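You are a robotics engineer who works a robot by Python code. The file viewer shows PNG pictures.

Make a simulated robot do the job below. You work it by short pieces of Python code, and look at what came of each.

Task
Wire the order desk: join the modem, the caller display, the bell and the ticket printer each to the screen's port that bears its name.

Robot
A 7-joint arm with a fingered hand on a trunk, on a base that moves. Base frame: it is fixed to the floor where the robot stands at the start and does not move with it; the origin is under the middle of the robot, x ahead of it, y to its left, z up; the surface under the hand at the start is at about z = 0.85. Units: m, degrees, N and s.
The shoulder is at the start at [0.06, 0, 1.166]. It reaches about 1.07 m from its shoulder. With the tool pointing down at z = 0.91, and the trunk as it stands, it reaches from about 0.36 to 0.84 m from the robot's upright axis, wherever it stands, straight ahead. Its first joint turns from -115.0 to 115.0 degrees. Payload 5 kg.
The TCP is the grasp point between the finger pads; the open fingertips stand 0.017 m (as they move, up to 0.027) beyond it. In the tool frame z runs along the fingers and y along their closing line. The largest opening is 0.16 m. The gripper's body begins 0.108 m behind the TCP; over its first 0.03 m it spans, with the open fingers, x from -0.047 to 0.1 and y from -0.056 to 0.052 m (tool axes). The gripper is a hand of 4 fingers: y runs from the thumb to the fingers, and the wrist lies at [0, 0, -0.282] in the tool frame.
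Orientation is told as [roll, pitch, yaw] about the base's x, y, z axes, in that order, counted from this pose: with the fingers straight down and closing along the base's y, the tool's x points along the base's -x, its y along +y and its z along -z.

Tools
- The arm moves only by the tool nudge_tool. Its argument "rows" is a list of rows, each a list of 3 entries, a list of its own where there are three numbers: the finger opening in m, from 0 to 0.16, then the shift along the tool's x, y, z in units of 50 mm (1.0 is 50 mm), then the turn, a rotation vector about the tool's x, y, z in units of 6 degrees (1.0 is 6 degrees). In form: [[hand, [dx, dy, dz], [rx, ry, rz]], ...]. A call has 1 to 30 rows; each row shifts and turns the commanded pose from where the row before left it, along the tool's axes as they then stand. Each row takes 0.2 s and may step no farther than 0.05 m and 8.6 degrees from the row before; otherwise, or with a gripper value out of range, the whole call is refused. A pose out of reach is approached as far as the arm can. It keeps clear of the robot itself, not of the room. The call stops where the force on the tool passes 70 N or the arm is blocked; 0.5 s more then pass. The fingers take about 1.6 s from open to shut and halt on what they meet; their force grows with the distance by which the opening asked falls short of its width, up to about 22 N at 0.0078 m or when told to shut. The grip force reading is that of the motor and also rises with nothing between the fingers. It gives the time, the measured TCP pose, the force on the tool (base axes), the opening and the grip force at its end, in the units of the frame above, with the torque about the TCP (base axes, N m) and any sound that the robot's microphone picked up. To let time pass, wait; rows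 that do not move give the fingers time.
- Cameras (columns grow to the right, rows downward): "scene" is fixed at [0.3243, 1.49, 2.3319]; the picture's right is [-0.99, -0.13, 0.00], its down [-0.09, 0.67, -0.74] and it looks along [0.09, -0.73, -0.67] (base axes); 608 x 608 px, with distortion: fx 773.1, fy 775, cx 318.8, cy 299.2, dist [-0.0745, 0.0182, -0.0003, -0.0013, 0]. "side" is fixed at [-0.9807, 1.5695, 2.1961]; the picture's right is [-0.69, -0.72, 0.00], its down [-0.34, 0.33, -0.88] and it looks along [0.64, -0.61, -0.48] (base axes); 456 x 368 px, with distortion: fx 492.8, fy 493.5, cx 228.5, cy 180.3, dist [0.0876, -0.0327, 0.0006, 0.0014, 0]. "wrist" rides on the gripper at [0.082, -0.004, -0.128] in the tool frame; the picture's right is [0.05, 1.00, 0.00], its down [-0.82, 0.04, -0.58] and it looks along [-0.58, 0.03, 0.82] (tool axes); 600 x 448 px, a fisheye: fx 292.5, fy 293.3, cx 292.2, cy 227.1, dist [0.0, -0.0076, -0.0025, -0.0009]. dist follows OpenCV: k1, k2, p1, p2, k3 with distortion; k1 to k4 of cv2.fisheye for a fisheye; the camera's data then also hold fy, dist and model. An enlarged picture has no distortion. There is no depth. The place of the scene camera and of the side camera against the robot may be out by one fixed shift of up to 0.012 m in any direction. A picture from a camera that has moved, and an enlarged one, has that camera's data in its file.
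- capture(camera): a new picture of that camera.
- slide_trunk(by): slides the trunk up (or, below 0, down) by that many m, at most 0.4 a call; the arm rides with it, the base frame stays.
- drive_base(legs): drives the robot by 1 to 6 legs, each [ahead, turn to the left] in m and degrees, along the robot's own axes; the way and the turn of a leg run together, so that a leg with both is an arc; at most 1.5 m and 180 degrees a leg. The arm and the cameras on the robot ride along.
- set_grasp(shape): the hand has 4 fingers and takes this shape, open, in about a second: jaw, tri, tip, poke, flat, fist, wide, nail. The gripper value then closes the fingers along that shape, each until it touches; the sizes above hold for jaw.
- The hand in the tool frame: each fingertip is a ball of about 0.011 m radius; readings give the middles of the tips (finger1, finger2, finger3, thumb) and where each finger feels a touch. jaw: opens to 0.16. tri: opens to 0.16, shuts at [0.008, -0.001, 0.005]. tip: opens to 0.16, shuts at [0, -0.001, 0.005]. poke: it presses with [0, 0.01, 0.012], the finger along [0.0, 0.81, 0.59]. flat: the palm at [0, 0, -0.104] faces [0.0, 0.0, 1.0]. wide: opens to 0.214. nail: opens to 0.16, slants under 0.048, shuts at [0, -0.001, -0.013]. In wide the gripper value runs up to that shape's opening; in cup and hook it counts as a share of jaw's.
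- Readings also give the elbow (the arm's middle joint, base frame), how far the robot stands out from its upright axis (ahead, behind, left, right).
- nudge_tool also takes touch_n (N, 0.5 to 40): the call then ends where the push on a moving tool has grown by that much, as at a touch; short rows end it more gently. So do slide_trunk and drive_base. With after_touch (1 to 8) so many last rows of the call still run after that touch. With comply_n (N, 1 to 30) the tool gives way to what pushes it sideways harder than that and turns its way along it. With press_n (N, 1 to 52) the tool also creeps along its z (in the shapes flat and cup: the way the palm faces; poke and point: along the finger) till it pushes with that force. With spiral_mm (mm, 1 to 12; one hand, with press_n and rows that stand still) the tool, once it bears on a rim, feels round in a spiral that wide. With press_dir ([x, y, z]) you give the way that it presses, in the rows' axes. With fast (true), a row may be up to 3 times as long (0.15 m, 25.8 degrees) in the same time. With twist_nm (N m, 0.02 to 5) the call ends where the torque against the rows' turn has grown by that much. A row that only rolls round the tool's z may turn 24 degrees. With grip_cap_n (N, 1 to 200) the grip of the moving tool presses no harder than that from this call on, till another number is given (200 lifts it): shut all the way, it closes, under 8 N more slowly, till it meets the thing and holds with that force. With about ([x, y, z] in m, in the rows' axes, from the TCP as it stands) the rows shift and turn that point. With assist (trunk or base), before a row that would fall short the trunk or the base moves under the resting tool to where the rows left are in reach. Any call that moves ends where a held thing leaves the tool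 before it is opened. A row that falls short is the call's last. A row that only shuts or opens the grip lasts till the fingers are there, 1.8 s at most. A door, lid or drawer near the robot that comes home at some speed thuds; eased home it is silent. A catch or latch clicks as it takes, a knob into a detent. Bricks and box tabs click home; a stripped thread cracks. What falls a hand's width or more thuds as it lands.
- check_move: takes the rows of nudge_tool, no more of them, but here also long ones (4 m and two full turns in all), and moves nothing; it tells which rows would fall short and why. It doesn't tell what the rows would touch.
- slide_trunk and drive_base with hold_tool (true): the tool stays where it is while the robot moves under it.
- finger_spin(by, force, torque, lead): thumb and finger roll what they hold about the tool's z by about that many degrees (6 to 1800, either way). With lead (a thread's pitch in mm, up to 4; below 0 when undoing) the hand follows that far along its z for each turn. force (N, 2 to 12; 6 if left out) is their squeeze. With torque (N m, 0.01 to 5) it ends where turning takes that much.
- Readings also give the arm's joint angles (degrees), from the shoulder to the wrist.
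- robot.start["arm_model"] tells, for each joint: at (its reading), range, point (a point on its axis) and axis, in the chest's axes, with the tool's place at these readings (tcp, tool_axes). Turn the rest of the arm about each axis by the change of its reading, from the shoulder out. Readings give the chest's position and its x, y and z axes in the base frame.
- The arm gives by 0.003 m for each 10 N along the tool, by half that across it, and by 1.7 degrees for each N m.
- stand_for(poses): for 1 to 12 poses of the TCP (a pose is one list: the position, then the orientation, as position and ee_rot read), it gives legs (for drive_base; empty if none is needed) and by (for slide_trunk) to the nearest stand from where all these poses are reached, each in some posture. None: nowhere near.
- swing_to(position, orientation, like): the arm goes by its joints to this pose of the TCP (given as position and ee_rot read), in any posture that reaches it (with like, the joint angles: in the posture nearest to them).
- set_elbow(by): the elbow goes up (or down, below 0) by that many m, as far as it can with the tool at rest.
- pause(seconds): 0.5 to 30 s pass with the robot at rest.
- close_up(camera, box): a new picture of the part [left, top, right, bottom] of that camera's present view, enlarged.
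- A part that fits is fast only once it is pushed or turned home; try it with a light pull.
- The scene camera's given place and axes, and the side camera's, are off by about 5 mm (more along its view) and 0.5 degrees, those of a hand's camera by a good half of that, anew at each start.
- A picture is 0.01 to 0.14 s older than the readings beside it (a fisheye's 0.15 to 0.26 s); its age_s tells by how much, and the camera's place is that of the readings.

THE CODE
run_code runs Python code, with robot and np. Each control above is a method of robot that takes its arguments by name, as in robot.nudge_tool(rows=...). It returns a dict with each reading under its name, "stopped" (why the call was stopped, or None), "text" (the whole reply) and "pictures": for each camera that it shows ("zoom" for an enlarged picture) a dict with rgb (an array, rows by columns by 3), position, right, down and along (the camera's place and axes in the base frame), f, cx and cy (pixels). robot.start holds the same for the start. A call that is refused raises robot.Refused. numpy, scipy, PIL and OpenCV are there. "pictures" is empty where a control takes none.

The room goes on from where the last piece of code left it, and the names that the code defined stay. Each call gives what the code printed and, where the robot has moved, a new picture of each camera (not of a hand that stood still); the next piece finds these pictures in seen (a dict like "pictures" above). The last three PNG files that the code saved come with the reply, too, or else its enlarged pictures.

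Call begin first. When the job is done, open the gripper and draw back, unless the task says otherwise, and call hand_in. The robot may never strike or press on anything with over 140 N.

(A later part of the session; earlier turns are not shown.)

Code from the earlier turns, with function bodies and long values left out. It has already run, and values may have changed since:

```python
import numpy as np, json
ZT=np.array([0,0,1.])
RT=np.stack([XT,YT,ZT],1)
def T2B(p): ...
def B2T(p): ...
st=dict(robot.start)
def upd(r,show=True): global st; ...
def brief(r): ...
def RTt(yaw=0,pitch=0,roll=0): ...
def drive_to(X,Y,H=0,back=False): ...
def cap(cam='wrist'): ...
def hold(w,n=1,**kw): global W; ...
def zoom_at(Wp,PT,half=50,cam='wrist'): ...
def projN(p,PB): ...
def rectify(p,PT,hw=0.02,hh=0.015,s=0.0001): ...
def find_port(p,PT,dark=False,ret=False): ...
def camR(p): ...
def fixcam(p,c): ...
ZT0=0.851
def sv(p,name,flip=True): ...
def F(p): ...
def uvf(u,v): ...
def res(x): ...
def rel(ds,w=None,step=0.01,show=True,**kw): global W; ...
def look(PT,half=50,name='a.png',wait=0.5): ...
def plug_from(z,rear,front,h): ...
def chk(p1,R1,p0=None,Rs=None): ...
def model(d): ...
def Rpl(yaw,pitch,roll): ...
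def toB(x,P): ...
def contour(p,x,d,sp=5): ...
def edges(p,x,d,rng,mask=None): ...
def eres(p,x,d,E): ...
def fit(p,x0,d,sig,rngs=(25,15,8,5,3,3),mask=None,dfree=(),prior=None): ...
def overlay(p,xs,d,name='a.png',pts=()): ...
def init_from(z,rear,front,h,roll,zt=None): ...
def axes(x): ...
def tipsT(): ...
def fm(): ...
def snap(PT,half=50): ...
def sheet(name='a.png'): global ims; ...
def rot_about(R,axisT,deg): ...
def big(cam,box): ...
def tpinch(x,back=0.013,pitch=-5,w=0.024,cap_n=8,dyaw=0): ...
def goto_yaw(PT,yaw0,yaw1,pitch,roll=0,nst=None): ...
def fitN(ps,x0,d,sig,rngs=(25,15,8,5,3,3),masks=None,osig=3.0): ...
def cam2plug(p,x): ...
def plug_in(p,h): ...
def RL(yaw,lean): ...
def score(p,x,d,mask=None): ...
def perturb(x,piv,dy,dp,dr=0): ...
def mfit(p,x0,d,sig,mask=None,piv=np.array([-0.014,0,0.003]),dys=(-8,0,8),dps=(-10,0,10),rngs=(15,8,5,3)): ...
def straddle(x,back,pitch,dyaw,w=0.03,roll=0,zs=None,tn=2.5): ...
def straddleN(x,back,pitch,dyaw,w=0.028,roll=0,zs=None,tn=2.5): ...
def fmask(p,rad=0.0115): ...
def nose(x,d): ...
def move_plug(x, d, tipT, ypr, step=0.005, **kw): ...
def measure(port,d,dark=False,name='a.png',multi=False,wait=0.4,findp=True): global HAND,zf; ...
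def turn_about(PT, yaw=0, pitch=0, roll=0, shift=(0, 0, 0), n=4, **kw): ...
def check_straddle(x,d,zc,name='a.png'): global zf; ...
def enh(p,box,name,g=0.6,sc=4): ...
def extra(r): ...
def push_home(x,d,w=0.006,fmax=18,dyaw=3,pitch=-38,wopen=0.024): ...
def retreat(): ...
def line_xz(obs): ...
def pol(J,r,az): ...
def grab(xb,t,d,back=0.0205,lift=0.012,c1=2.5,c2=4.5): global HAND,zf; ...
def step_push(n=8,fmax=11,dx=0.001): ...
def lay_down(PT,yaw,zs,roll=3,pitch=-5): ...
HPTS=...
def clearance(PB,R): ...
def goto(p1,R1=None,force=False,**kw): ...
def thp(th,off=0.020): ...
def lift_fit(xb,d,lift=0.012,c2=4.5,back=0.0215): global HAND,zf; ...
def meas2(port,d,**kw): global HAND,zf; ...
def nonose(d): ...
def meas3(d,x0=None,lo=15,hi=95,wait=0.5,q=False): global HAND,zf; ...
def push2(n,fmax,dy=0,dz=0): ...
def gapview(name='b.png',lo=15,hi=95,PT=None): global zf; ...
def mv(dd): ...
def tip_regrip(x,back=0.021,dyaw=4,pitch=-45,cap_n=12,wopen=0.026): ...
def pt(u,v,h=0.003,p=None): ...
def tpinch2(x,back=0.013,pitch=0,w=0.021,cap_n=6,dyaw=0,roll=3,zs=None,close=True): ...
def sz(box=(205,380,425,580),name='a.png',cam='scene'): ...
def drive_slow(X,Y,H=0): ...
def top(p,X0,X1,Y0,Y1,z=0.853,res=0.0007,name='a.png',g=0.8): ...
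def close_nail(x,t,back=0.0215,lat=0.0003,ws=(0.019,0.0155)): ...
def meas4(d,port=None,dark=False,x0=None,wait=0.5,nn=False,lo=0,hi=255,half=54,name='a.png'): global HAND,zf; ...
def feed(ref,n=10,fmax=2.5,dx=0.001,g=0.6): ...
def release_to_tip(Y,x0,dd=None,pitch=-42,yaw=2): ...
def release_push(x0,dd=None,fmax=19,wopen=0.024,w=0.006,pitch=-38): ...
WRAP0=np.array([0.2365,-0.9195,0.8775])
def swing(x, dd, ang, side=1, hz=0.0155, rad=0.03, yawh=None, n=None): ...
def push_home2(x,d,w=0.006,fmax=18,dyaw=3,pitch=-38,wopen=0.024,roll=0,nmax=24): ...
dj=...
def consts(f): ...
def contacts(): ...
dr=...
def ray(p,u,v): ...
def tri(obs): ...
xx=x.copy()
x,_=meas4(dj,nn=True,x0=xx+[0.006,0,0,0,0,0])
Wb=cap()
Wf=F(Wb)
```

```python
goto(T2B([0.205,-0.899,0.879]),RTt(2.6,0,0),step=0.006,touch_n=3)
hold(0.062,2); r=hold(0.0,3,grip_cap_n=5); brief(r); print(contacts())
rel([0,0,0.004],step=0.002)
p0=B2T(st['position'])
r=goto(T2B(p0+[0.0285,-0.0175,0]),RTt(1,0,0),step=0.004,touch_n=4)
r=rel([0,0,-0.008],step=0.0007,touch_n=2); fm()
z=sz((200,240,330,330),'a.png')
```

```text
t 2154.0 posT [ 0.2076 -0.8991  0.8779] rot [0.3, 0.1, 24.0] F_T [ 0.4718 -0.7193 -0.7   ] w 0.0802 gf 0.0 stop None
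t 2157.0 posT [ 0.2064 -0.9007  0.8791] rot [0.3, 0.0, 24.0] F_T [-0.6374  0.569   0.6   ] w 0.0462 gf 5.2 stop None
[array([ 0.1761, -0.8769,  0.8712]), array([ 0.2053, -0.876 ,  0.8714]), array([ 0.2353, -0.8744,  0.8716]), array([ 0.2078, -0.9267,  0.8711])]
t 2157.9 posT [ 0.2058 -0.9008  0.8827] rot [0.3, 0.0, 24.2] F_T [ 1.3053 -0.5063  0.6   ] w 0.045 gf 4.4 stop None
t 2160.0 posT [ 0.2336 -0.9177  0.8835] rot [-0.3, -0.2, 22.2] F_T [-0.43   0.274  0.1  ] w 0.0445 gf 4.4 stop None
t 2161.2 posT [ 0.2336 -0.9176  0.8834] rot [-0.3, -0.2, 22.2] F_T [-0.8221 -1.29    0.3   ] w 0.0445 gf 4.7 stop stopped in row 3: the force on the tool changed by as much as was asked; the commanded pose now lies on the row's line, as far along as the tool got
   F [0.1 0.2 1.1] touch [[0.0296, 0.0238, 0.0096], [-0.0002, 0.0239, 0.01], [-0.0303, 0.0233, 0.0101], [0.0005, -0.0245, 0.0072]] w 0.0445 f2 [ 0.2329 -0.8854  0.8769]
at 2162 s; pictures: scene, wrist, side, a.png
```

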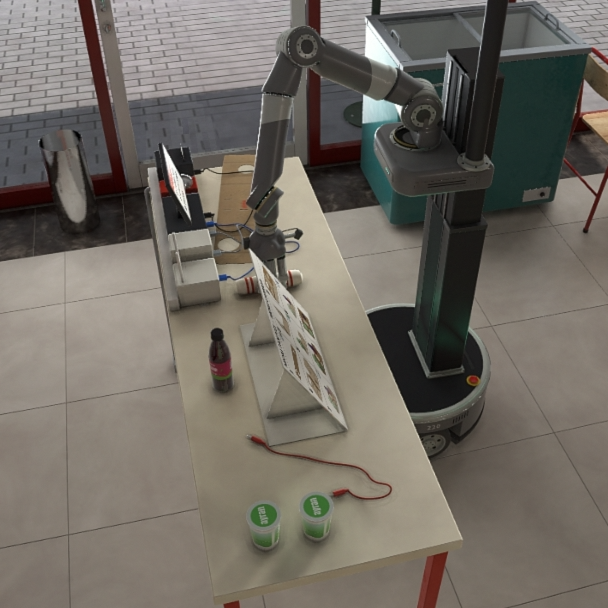

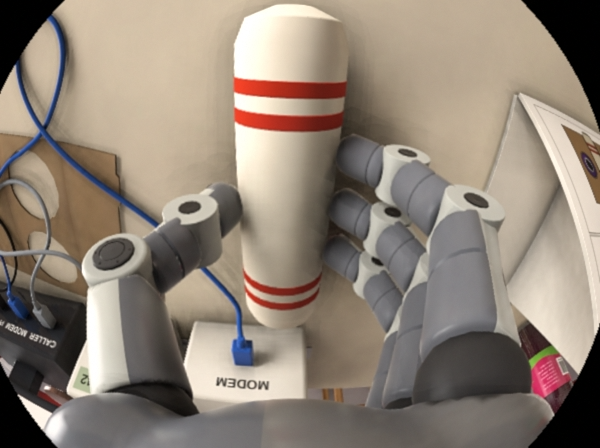

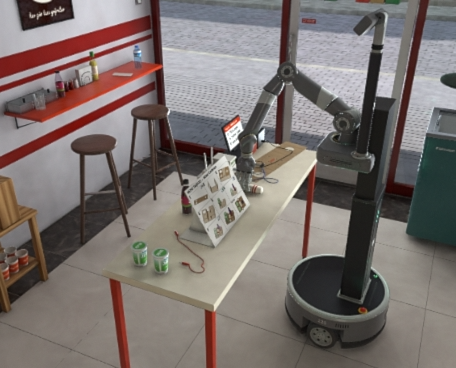

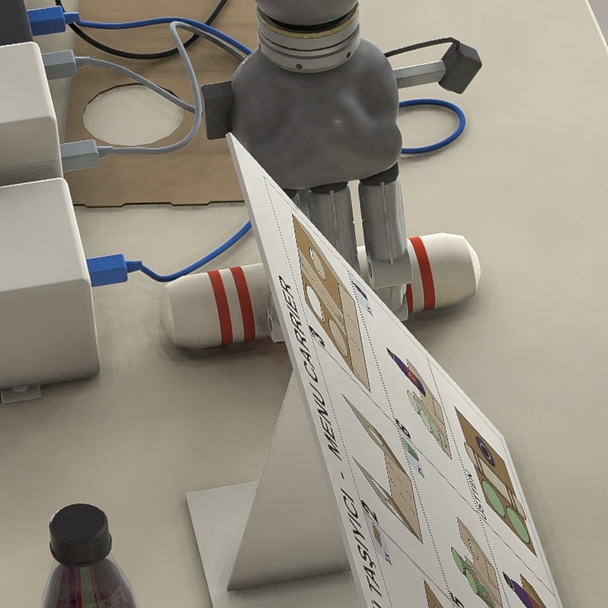

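```python
mv([0,0,-0.001])
for w_ in (0.05,0.056,0.064): hold(w_,2,grip_cap_n=200)
upd(robot.pause(seconds=1),False); hold(0.075,2)
rel([0,0,0.07],step=0.01)
upd(robot.pause(seconds=2),False); Wb=cap(); Wf=F(Wb); top(Wf,0.08,0.40,-1.04,-0.78,z=0.8775,res=0.0005,name='b.png')
```

```text
[ 0.2336 -0.9176  0.8833] [ 0.  -0.5  3.1] w 0.0445 [ 0.2332 -0.8932  0.8729] [ 0.234 -0.942  0.875] F3 []
t 2169.0 posT [ 0.2331 -0.9186  0.9514] rot [-0.3, -0.2, 22.2] F_T [-0.0932  0.0362  0.    ] w 0.0743 gf 0.1 stop None
at 2171 s; pictures: scene, wrist, side, b.png
```

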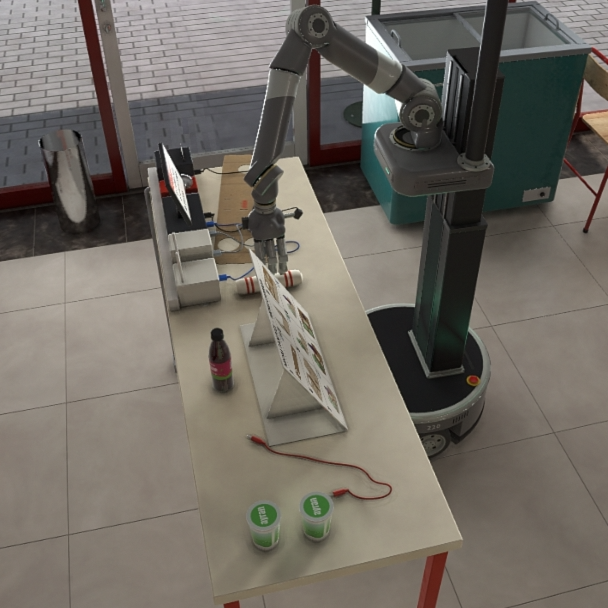

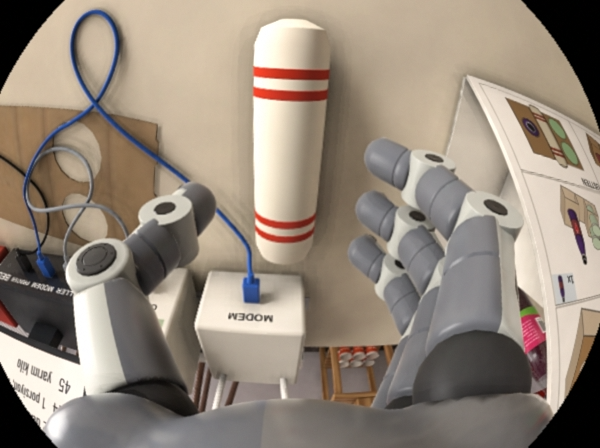

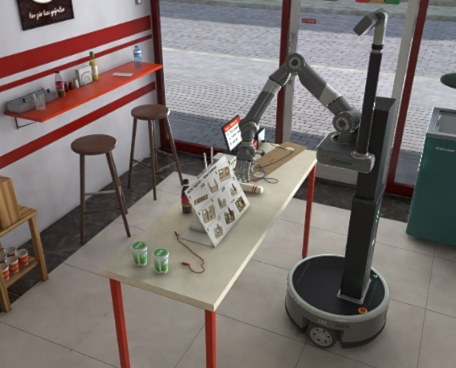

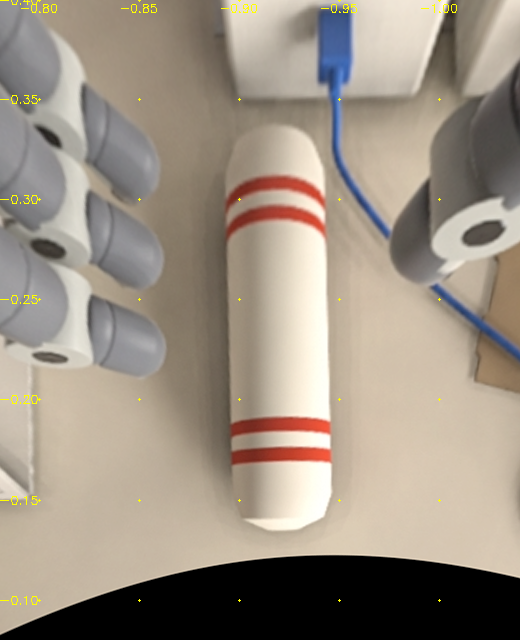

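```python
goto(T2B([0.20,-1.0,1.10]),RTt(0,0,0),step=0.03,show=False)
goto(T2B([0.13,-1.08,1.30]),RTt(0,0,0),step=0.03)
upd(robot.set_grasp(shape='nail'),False); W=0.16; hold(0.024,3)
drive_to(-0.315,-0.30,0,back=False)
z=sz((205,400,425,580),'a.png'); top(z,0.0,0.54,-0.5,-0.05,name='c.png')
```

```text
t 2174.8 posT [ 0.1321 -1.0774  1.3008] rot [0.3, 0.1, 21.1] F_T [-0.3786  0.6831  0.6   ] w 0.0746 gf 0.1 stop None
[[0, 92.87203866875473], [0.7810816583291947, 0], [0, -91.17203866875474]]
t 2191.3 posT [ 0.1342 -0.2977  1.3011] rot [0.1, 0.1, 21.3] F_T [ 1.7183  0.8351 -0.8   ] w 0.0243 gf 0.0 stop None
base (np.float64(-0.2967655719862189), np.float64(-0.2999840583825953), -1.3999999999999986)
at 2191 s; pictures: scene, wrist, side, a.png, c.png
```

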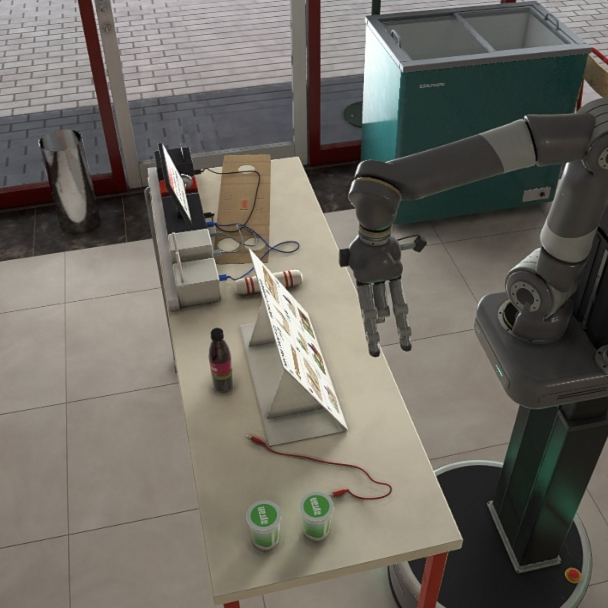

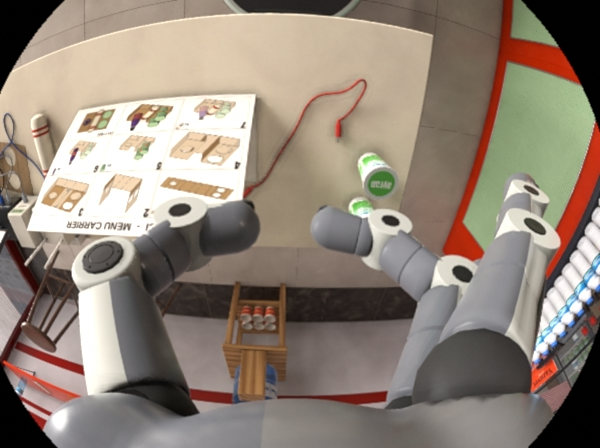

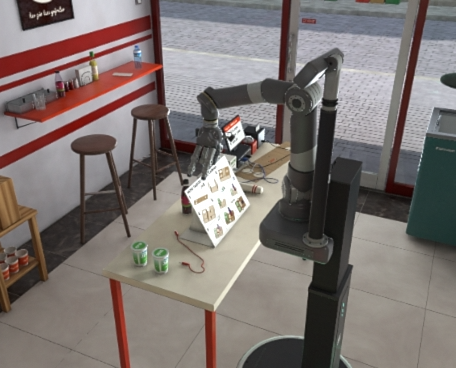

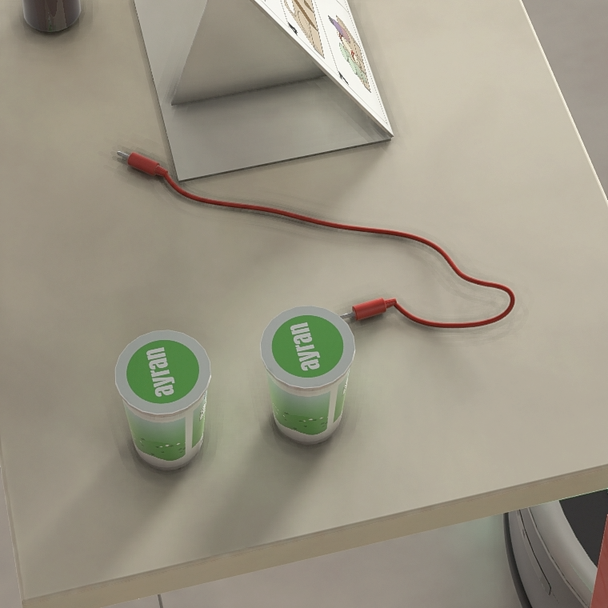

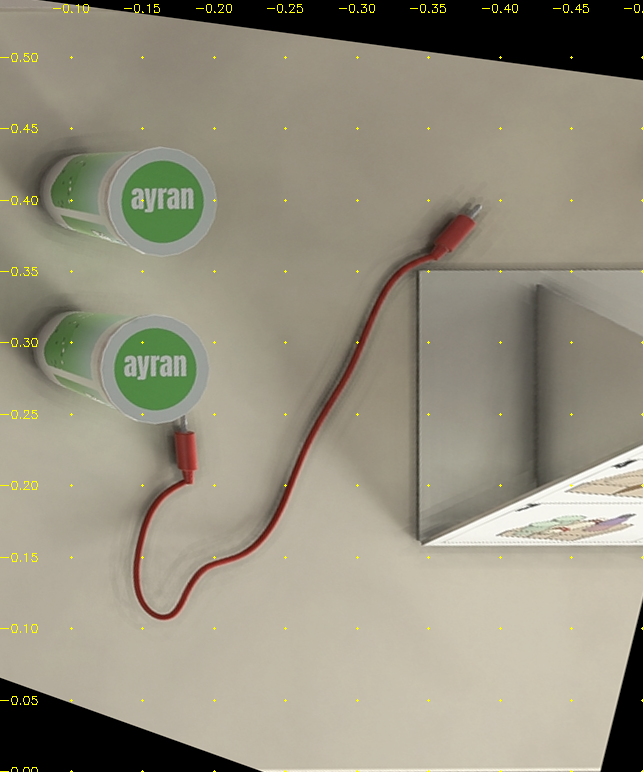

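```python
goto(T2B([0.19,-0.20,1.02]),RTt(15,-12,6),step=0.03)
upd(robot.pause(seconds=0.5),False); Wb=cap(); Wf=F(Wb)
top(Wf,0.08,0.45,-0.3,-0.03,z=0.961,res=0.0006,name='b.png')
z=zoom_at(Wb,[0.22,-0.185,0.857],40); zf=F(z); sv(z,'a.png')
print(np.round(HPTS,3)); print(st['fingertips'])
```

```text
t 2193.9 posT [ 0.1884 -0.1965  1.0188] rot [6.1, -12.0, 36.1] F_T [0.0723 0.1865 0.3   ] w 0.0243 gf 0.1 stop None
[[ 0.042  0.135 -0.015]
 [ 0.042  0.12   0.005]
 [ 0.042  0.11  -0.04 ]
 [ 0.042  0.075 -0.07 ]
 [ 0.042  0.05  -0.11 ]
 [-0.042  0.135 -0.015]
 [-0.042  0.12   0.005]
 [-0.042  0.11  -0.04 ]
 [-0.042  0.075 -0.07 ]
 [-0.042  0.05  -0.11 ]
 [ 0.014 -0.085 -0.05 ]
 [ 0.014 -0.06  -0.01 ]
 [ 0.014  0.     0.017]
 [-0.014 -0.085 -0.05 ]
 [-0.014 -0.06  -0.01 ]
 [-0.014  0.     0.017]
 [-0.05   0.056 -0.108]
 [-0.05   0.056 -0.167]
 [-0.05  -0.056 -0.108]
 [-0.05  -0.056 -0.167]
 [ 0.1    0.02  -0.108]
 [ 0.1    0.02  -0.14 ]
 [ 0.1   -0.02  -0.108]
 [ 0.1   -0.02  -0.14 ]]
[[0.0299, 0.1252, -0.015], [-0.0005, 0.0229, -0.0126], [-0.0293, 0.125, -0.0148], [-0.0001, -0.0253, -0.0141]]
at 2194 s; pictures: scene, wrist, side, b.png, a.png
```

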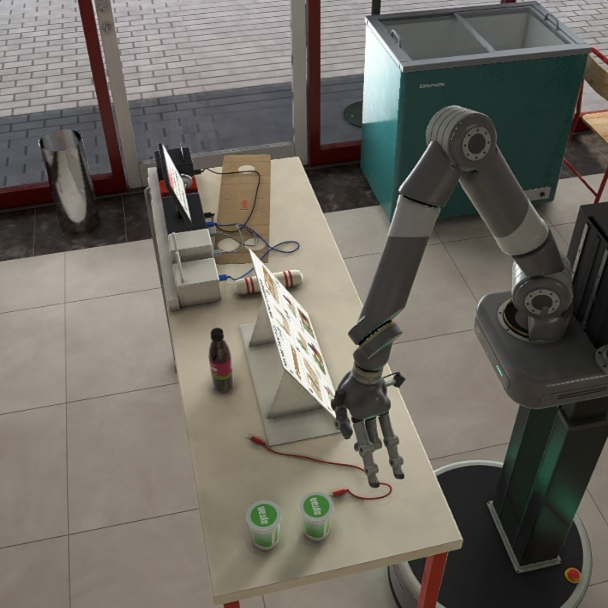

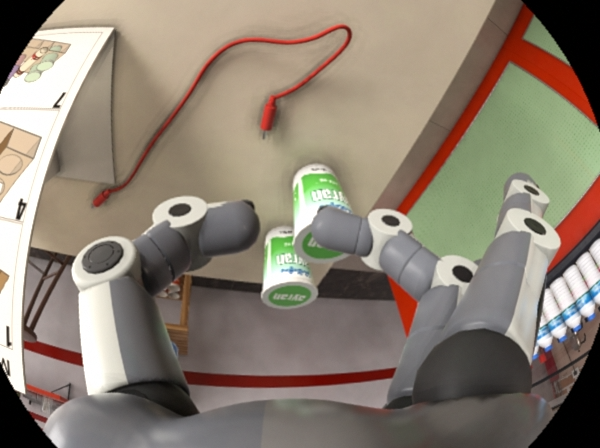

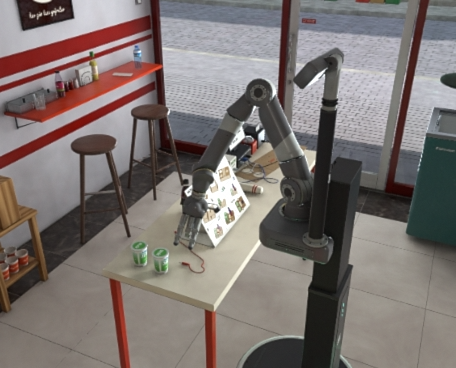

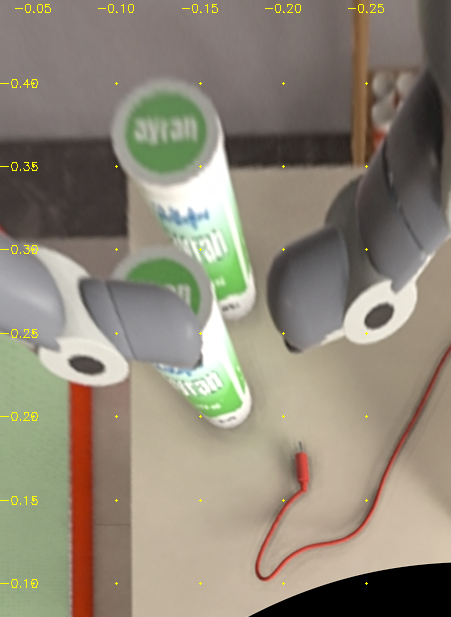

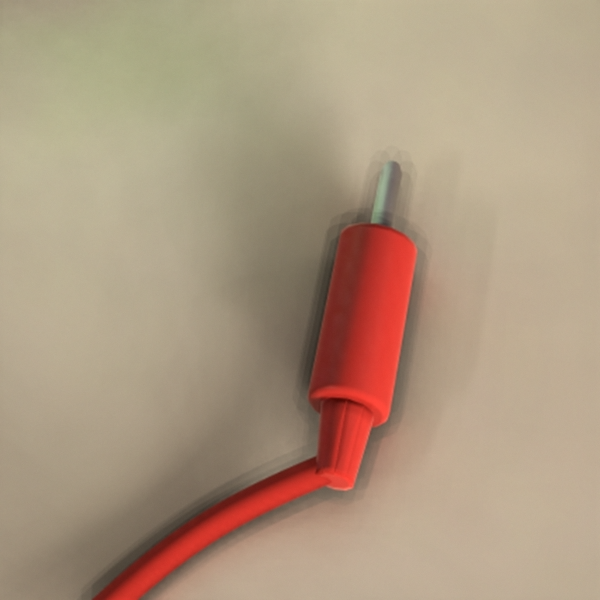

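```python
x0=init_from(zf,(352,390),(380,226),0.0118,0); print(x0)
xR,_=fit(zf,x0,dr,[.005,.005,.0003,8,2,1],rngs=(15,8,5,3,3)); overlay(zf,[xR],dr,'b.png')
segs=[((-0.03,0.125,-0.015),(-0.03,0.11,-0.045),0.013),((-0.03,0.11,-0.045),(-0.03,0.075,-0.075),0.014),((-0.03,0.075,-0.075),(-0.03,0.04,-0.115),0.016),
      ((-0.03,0.125,-0.015),(-0.03,0.045,-0.11),0.014),((-0.035,0.04,-0.12),(-0.035,0.04,-0.167),0.017),((0,0.02,-0.013),(0,0.065,-0.02),0.014),((0,0.065,-0.02),(0,0.06,-0.06),0.014)]
def cupclear(Rg,tcT):
    m=1
    for a_,b_,r_ in segs:
        for s in np.linspace(0,1,9):
            q=tcT+RT.T@Rg@(np.array(a_)*(1-s)+np.array(b_)*s)
            dh=np.hypot(q[0]-0.279,q[1]+0.125)-(0.028+0.009*min(1,(q[2]-0.851)/0.11)); dv=q[2]-0.961
            m=min(m,(np.hypot(max(dh,0),max(dv,0)) if dv>0 else dh)-r_)
    return m
a,n=axes(xR); pc=xR[:3]-a*0.017
for dy,pi,ro in [(0,0,3),(10,-10,6),(10,-15,8),(15,-15,8),(20,-15,8),(15,-20,10)]:
    Rg=RTt(xR[3]+dy,pi,ro); tc=np.r_[pc[:2],ZT0+0.012]-RT.T@Rg@np.array([0,0,-0.013])
    f1=tc+RT.T@Rg@np.array([0.03,0.11,-0.003])
    print(dy,pi,ro,round(cupclear(Rg,tc),4),np.round(f1,3))
```

```text
[ 0.2298 -0.1926  0.8569  6.1735  0.      0.    ]
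fit [ 0.2304 -0.192   0.857 ] [ 5.4 -1.  -0.2] n 148 med 0.49 {}
0 0 3 -0.0097 [ 0.173 -0.086  0.859]
10 -10 6 0.0143 [ 0.155 -0.095  0.859]
10 -15 8 0.0214 [ 0.155 -0.095  0.86 ]
15 -15 8 0.0265 [ 0.147 -0.101  0.86 ]
20 -15 8 0.0308 [ 0.139 -0.107  0.86 ]
15 -20 10 0.0336 [ 0.146 -0.101  0.861]
at 2194 s; pictures: b.png
```

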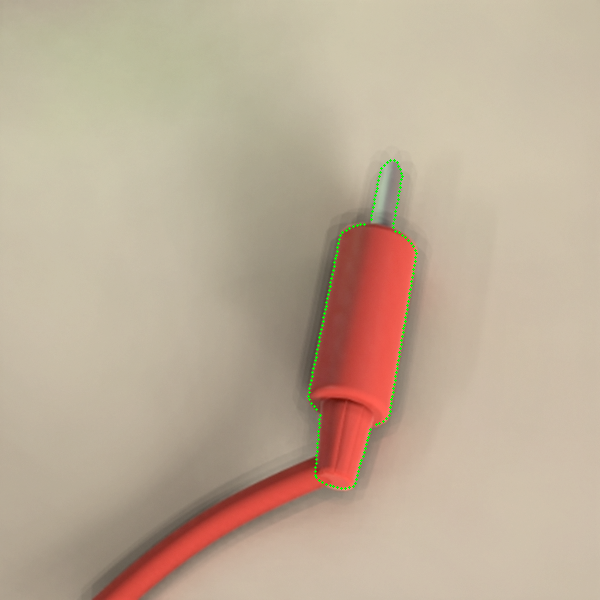

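```python
dy,pi,ro=13,-8,5
Rg=RTt(xR[3]+dy,pi,ro); tc=np.r_[pc[:2],ZT0+0.012]-RT.T@Rg@np.array([0,0,-0.013]); print(min(cupclear(Rg,tc+ZT*h) for h in np.linspace(0,0.03,7)))
goto(T2B(tc+[-0.03,-0.005,0.12]),Rg,step=0.02,show=False)
goto(T2B(tc+[-0.02,-0.003,0.025]),Rg,w=0.022,step=0.01,touch_n=3)
straddleN(xR,0.017,pi,dy,w=0.022,roll=ro,tn=2)
xR,t=check_straddle(xR,dr,ZT0+0.0059,name='b.png')
```

```text
0.013458331606163308
t 2199.8 posT [ 0.1947 -0.1958  0.876 ] rot [4.7, -8.0, 39.6] F_T [-0.2475 -1.1911 -0.5   ] w 0.0219 gf 0.1 stop None
t 2205.2 posT [ 0.2169 -0.191   0.8514] rot [5.2, -8.3, 39.6] F_T [ 0.6317 -0.0305  0.1   ] w 0.022 gf 0.0 stop stopped in row 14: the force on the tool changed by as much as was asked; the commanded pose now lies on the row's line, as far along as the tool got
[None, None, None, [0.0067, -0.0252, -0.002]]
fit [ 0.2284 -0.1913  0.8572] [5.5 0.3 0.2] n 212 med 0.41 {}
tips in plug yaw frame [-0.0181  0.0218  0.0063] [-0.0081 -0.023   0.006 ] mid [-0.0131 -0.0006  0.0062]
at 2206 s; pictures: scene, wrist, side, b.png
```

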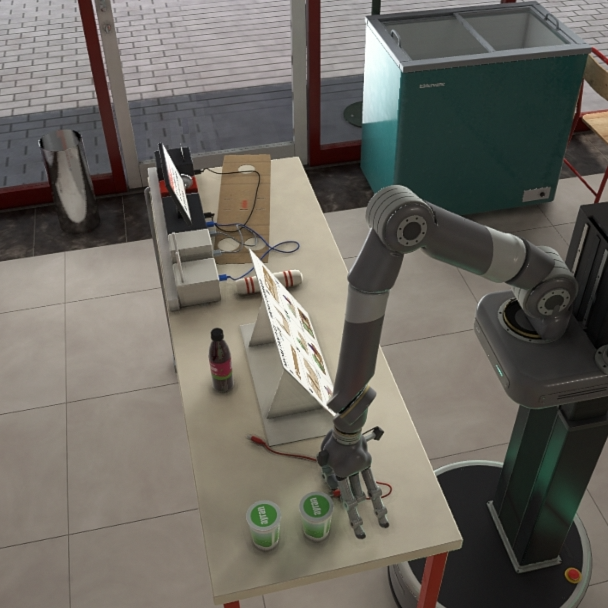

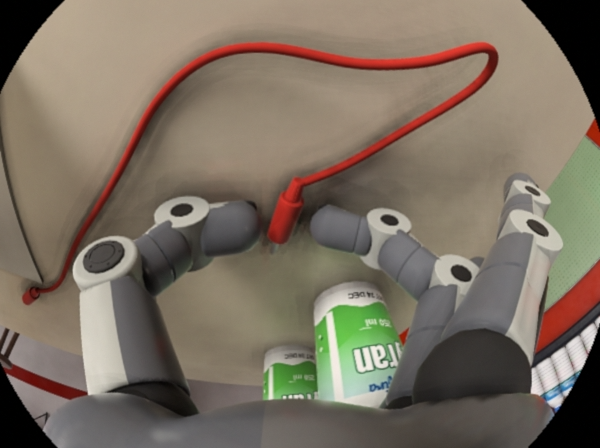

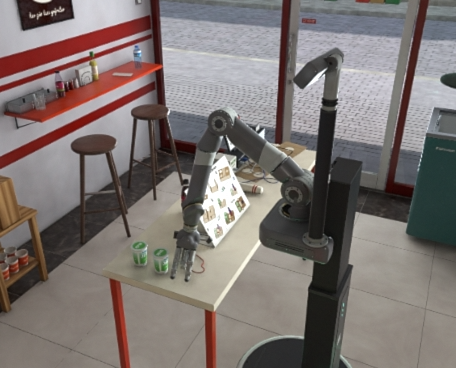

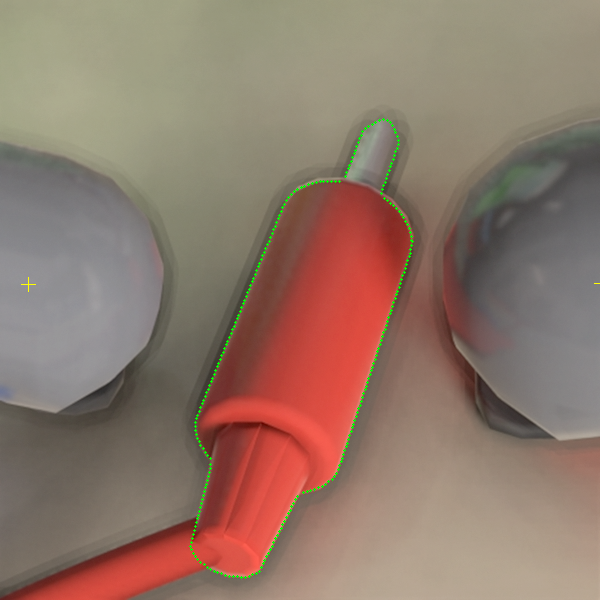

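```python
close_nail(xR,t,back=0.018,ws=(0.016,0.012))
rel([-0.004,0,0.002],step=0.002,show=False); xR[0]-=0.004; xR[3]+=5
x2=lift_fit(xR,dr,back=0.018)
```

```text
F [ 0.8 -0.7  2. ] touch [None, None, None, [0.0071, -0.0256, -0.0023]] w 0.0221 f2 [ 0.2028 -0.1719  0.8634]
t 2211.0 posT [ 0.21   -0.1912  0.8511] rot [5.1, -8.1, 39.7] F_T [ 1.507  -0.2627  0.2   ] w 0.0057 gf 3.0 stop None
[None, [0.0015, 0.0047, -0.0077], None, [0.0003, -0.0047, -0.0099]]
t 2212.8 posT [ 0.2074 -0.1909  0.8627] rot [5.1, -8.1, 39.7] F_T [ 0.1028  0.8182 -0.8   ] w 0.0056 gf 2.1 stop None
[None, [0.0012, 0.0045, -0.0081], None, [-0.0002, -0.0061, -0.0093]] 0.0055
  score 45.0 [ 0.226  -0.1888  0.8704] [13.3 -0.5 -1.9]
  score 41.8 [ 0.2245 -0.1885  0.8684] [15.1  6.1 -1.2]
  score 36.6 [ 0.2241 -0.1883  0.8657] [15.7 10.6 -3.6]
[[-0.0586  0.102   0.0014]
 [-0.0211  0.0136  0.0053]
 [-0.0005  0.1096  0.0101]
 [-0.0189 -0.0161  0.0039]] [ 5.1 -8.1 18.5]
at 2214 s; pictures: scene, wrist, side, a.png
```

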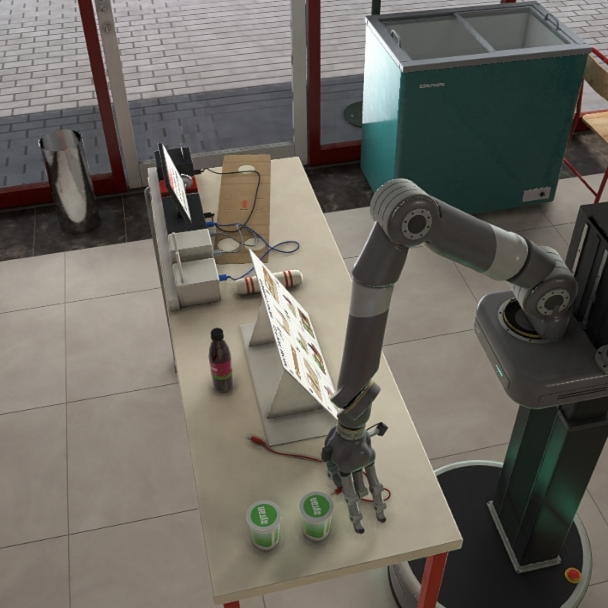

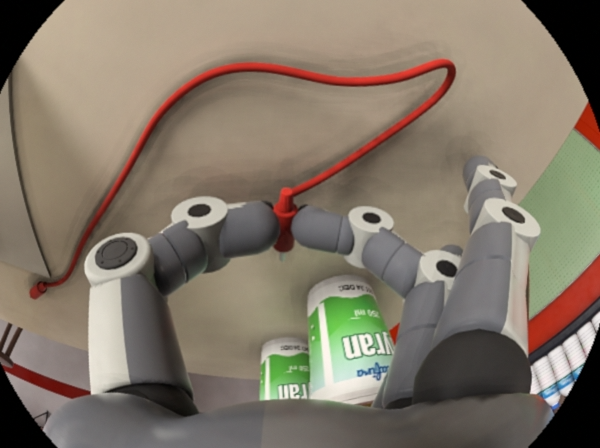

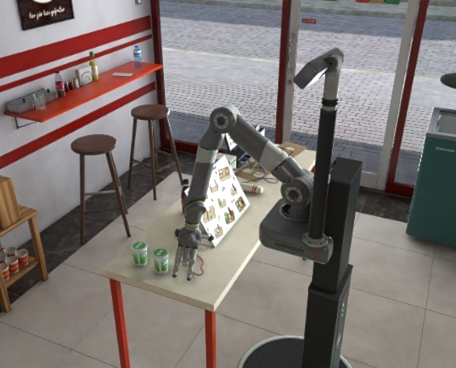

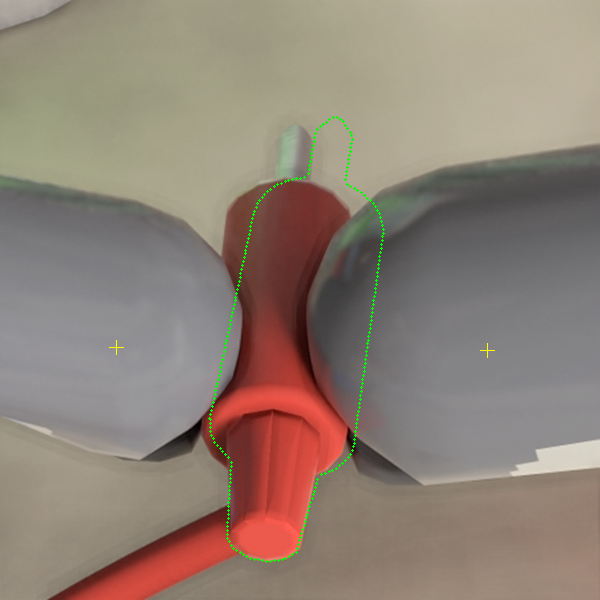

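```python
x0=x2.copy(); x0[3]=19; x0[:3]+=Rpl(13,0,0)[:,1]*0.0035
x2=mfit(zf,x0,dr,[.003,.003,.003,8,8,1],mask=fmask(zf),dys=(-3,3),dps=(-6,0,6),rngs=(15,8,5,3),piv=np.array([-0.02,0,0])); overlay(zf,[x2],dr,'b.png'); HAND=cam2plug(zf,x2)
hold(0.0,2,grip_cap_n=5.5)
goto(T2B([0.18,-0.205,0.90]),RTt(18,-8,5),step=0.008,show=False)
goto(T2B([0.17,-0.23,1.02]),RTt(10,-8,3),step=0.012,show=False)
goto(T2B([0.24,-0.25,1.20]),RTt(0,-8,3),step=0.012,show=False)
goto(T2B([0.28,-0.27,1.32]),RTt(-10,-8,3),step=0.012)
z=sz((205,380,425,560),'c.png')
goto(T2B([0.27,-0.26,1.40]),RTt(-20,-8,3),step=0.008)
upd(robot.pause(seconds=1),False)
z=sz((205,380,425,560),'a.png'); print(st['width'],st.get('touch'))
```

```text
score 96.2 [ 0.2257 -0.186   0.8694] [18.2  0.3 -2. ]
  score 95.6 [ 0.2257 -0.186   0.8693] [18.2  0.2 -2. ]
  score 95.6 [ 0.2257 -0.186   0.8694] [18.2  0.2 -2. ]
t 2225.8 posT [ 0.281  -0.2706  1.321 ] rot [3.0, -8.2, 11.4] F_T [-0.2797  0.1085  0.2   ] w 0.0044 gf 5.5 stop None
t 2229.0 posT [ 0.2703 -0.2585  1.3993] rot [2.8, -8.0, 0.8] F_T [0.4034 0.4871 0.3   ] w 0.0044 gf 5.9 stop None
0.0044 [None, [0.0002, 0.0047, -0.0071], None, [-0.0023, -0.0048, -0.007]]
at 2230 s; pictures: scene, wrist, side, b.png, c.png, a.png
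```

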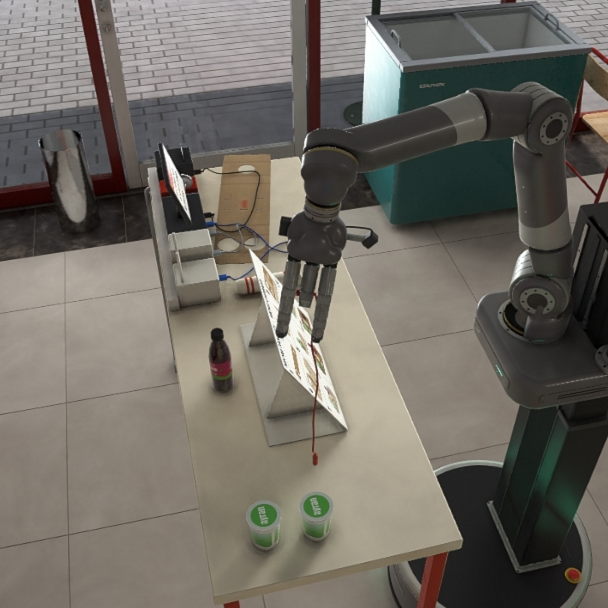

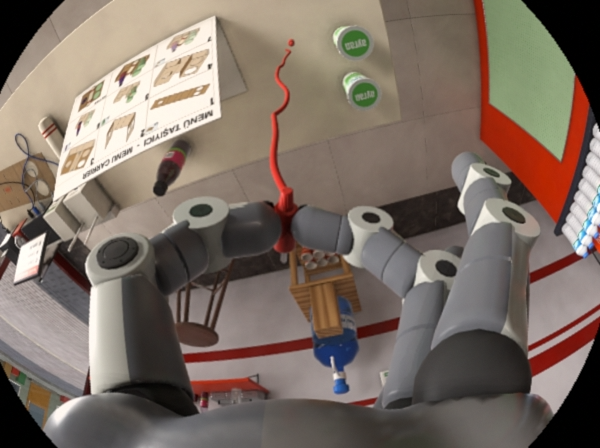

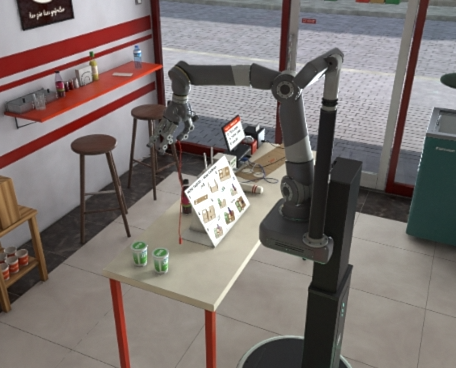

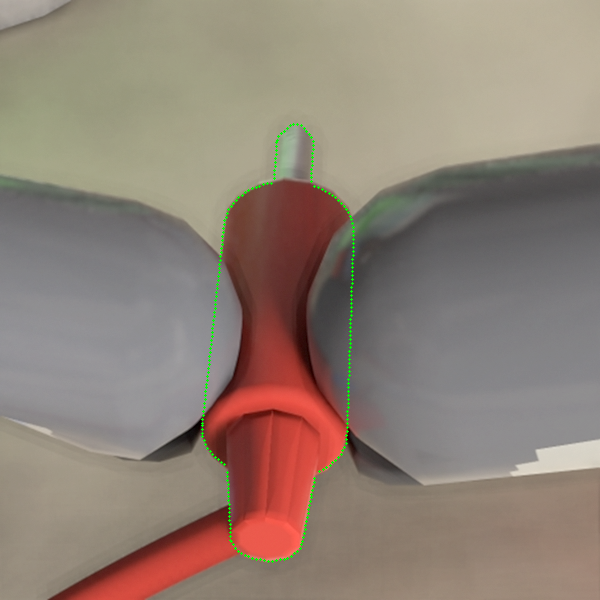

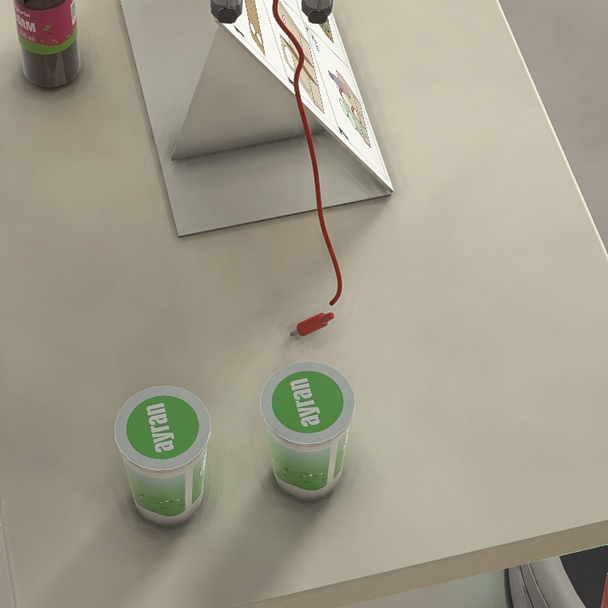

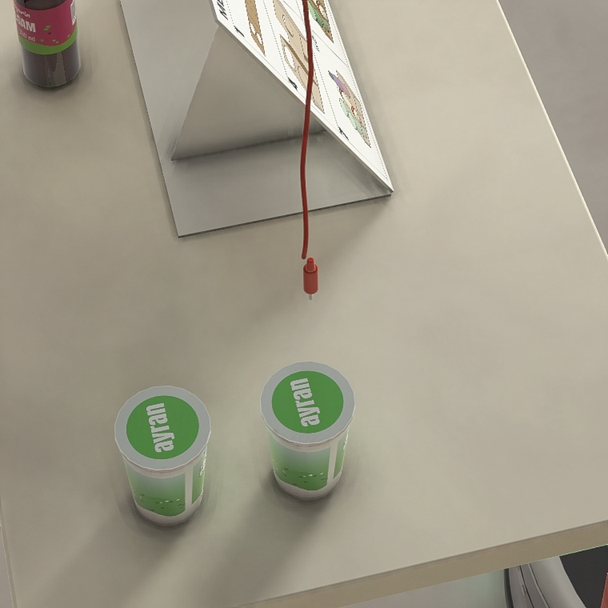

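```python
goto(T2B([0.20,-0.25,1.45]),RTt(-25,-8,3),step=0.008,show=False)
goto(T2B([0.125,-0.28,1.46]),RTt(-30,-8,3),step=0.008)
upd(robot.pause(seconds=3),False)
z=sz((330,390,410,470),'a.png'); print(st['width'],st.get('touch'))
x,_=meas4(dr,name='b.png')
```

```text
t 2237.3 posT [ 0.1256 -0.2786  1.4603] rot [2.6, -8.0, -8.9] F_T [ 0.5232 -0.3102 -0.6   ] w 0.0043 gf 5.8 stop None
0.0043 [None, [-0.0013, 0.0052, -0.0073], None, [-0.0022, -0.0054, -0.0071]]
plug [ 0.1403 -0.288   1.4656] [-29.9  -4.   -5.3] nose [ 0.1518 -0.2946  1.4665] f3 0.2135 hand [  2.6  -8.  -30.1] pads [-19.4   8.9 -19.5   5.8]
at 2241 s; pictures: scene, wrist, side, a.png, b.png
```

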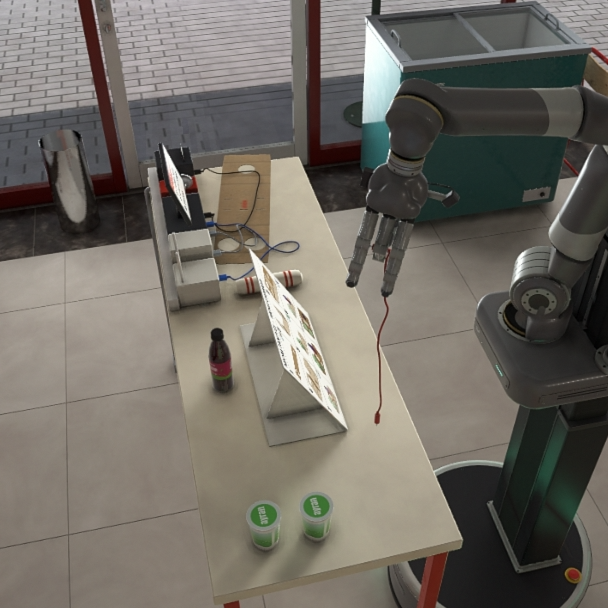

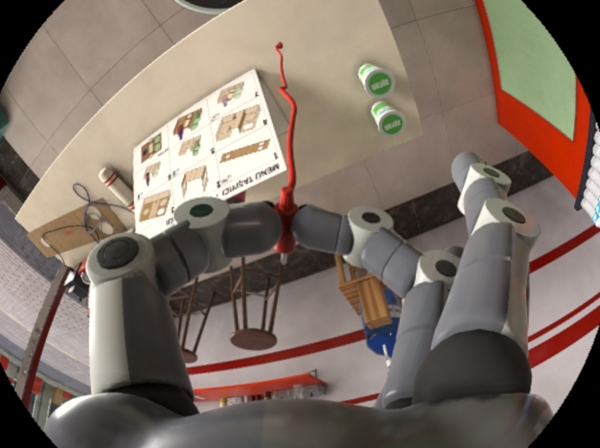

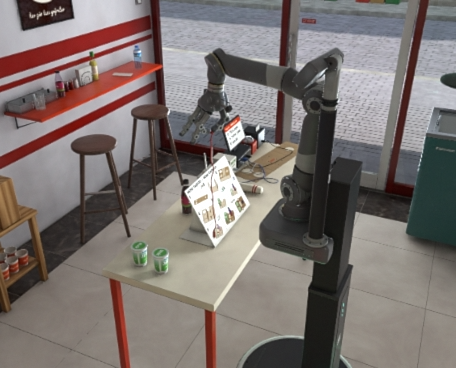

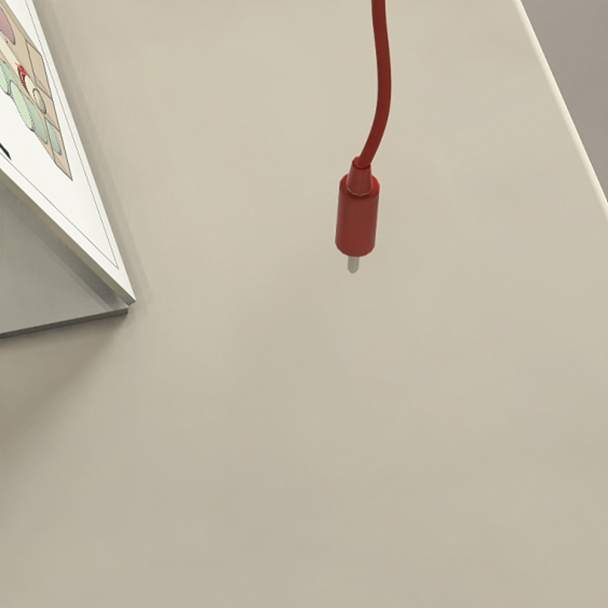

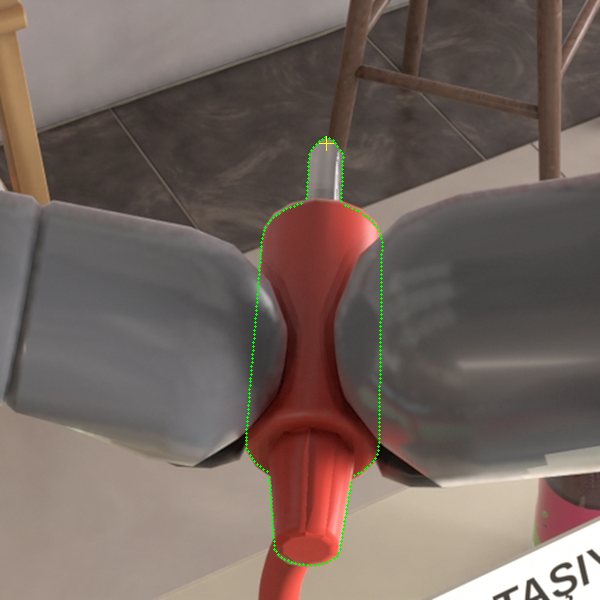

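```python
upd(robot.pause(seconds=12),False); print(st['width'],st.get('touch'))
x,_=meas4(dr,name='b.png')
```

```text
0.0043 [None, [-0.0015, 0.0052, -0.007], None, [-0.0012, -0.0056, -0.0075]]
plug [ 0.1393 -0.2876  1.4668] [-29.8  -3.1  -6.7] nose [ 0.1509 -0.2942  1.4675] f3 0.2135 hand [  2.6  -8.  -30.1] pads [-18.5   7.6 -18.7   3.9]
at 2253 s; pictures: scene, wrist, side, b.png
```

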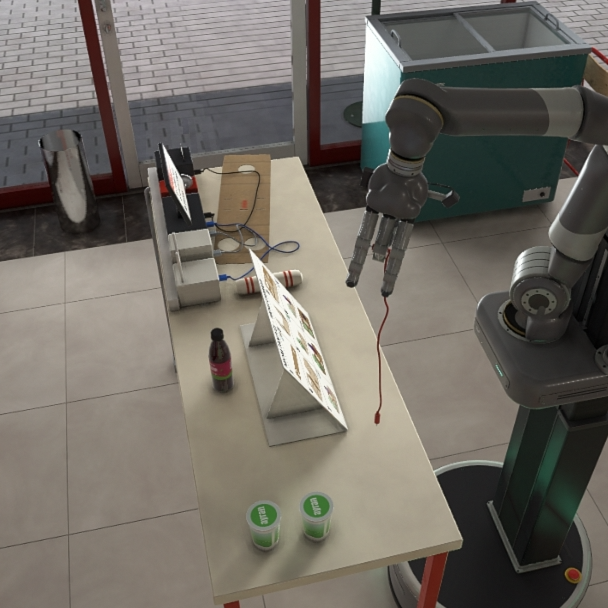

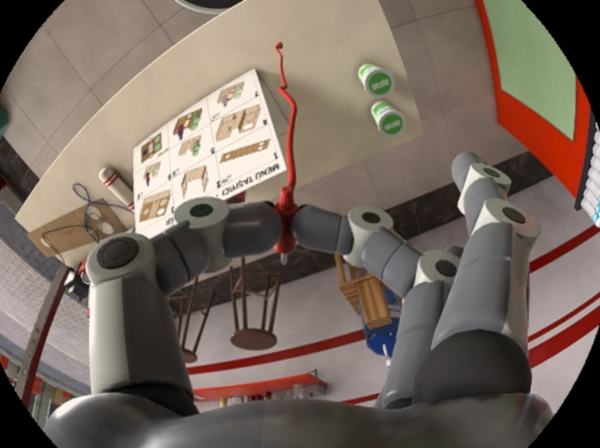

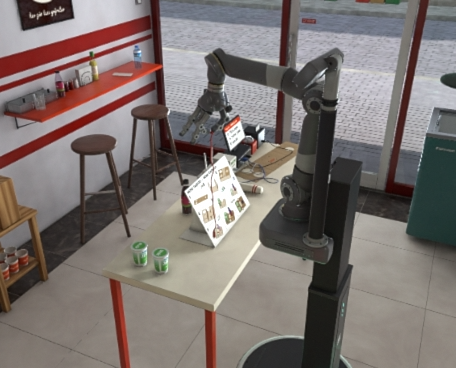

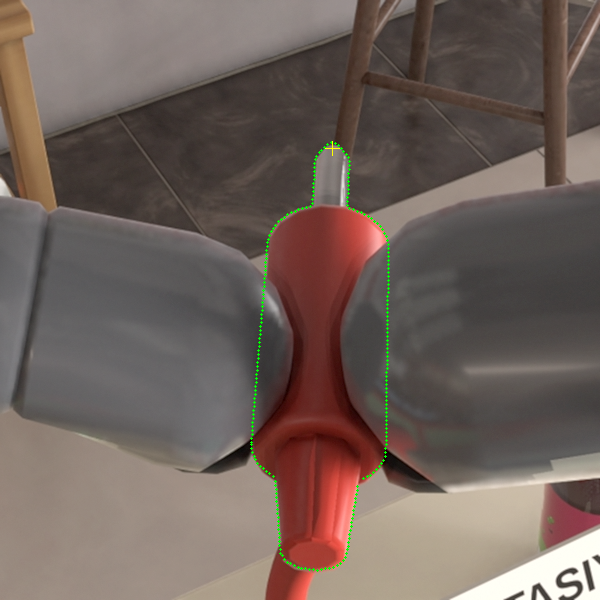

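```python
drive_slow(-0.325,-1.13,0)
upd(robot.pause(seconds=2),False); print(st['width'],st.get('touch'))
z=sz((180,130,360,310),'a.png')
```

```text
t 2266.4 posT [-0.2844 -0.7305  1.4599] rot [2.7, -8.0, -100.4] F_T [ 0.0932 -0.0362 -0.9   ] w 0.0043 gf 5.2 stop None
t 2288.0 posT [-0.3451 -1.5471  1.4594] rot [2.6, -7.8, -101.5] F_T [-0.4034 -0.4871 -1.3   ] w 0.0043 gf 6.2 stop None
t 2301.7 posT [ 0.0725 -1.0754  1.4603] rot [2.6, -8.0, -6.2] F_T [-0.0514 -0.4091 -1.1   ] w 0.0043 gf 6.3 stop None
base (np.float64(-0.3514948741932905), np.float64(-1.1224542544869447), 1.1999999999999993)
0.0043 [None, [-0.0008, 0.0053, -0.007], None, [-0.0012, -0.005, -0.0071]]
at 2304 s; pictures: scene, wrist, side, a.png
```

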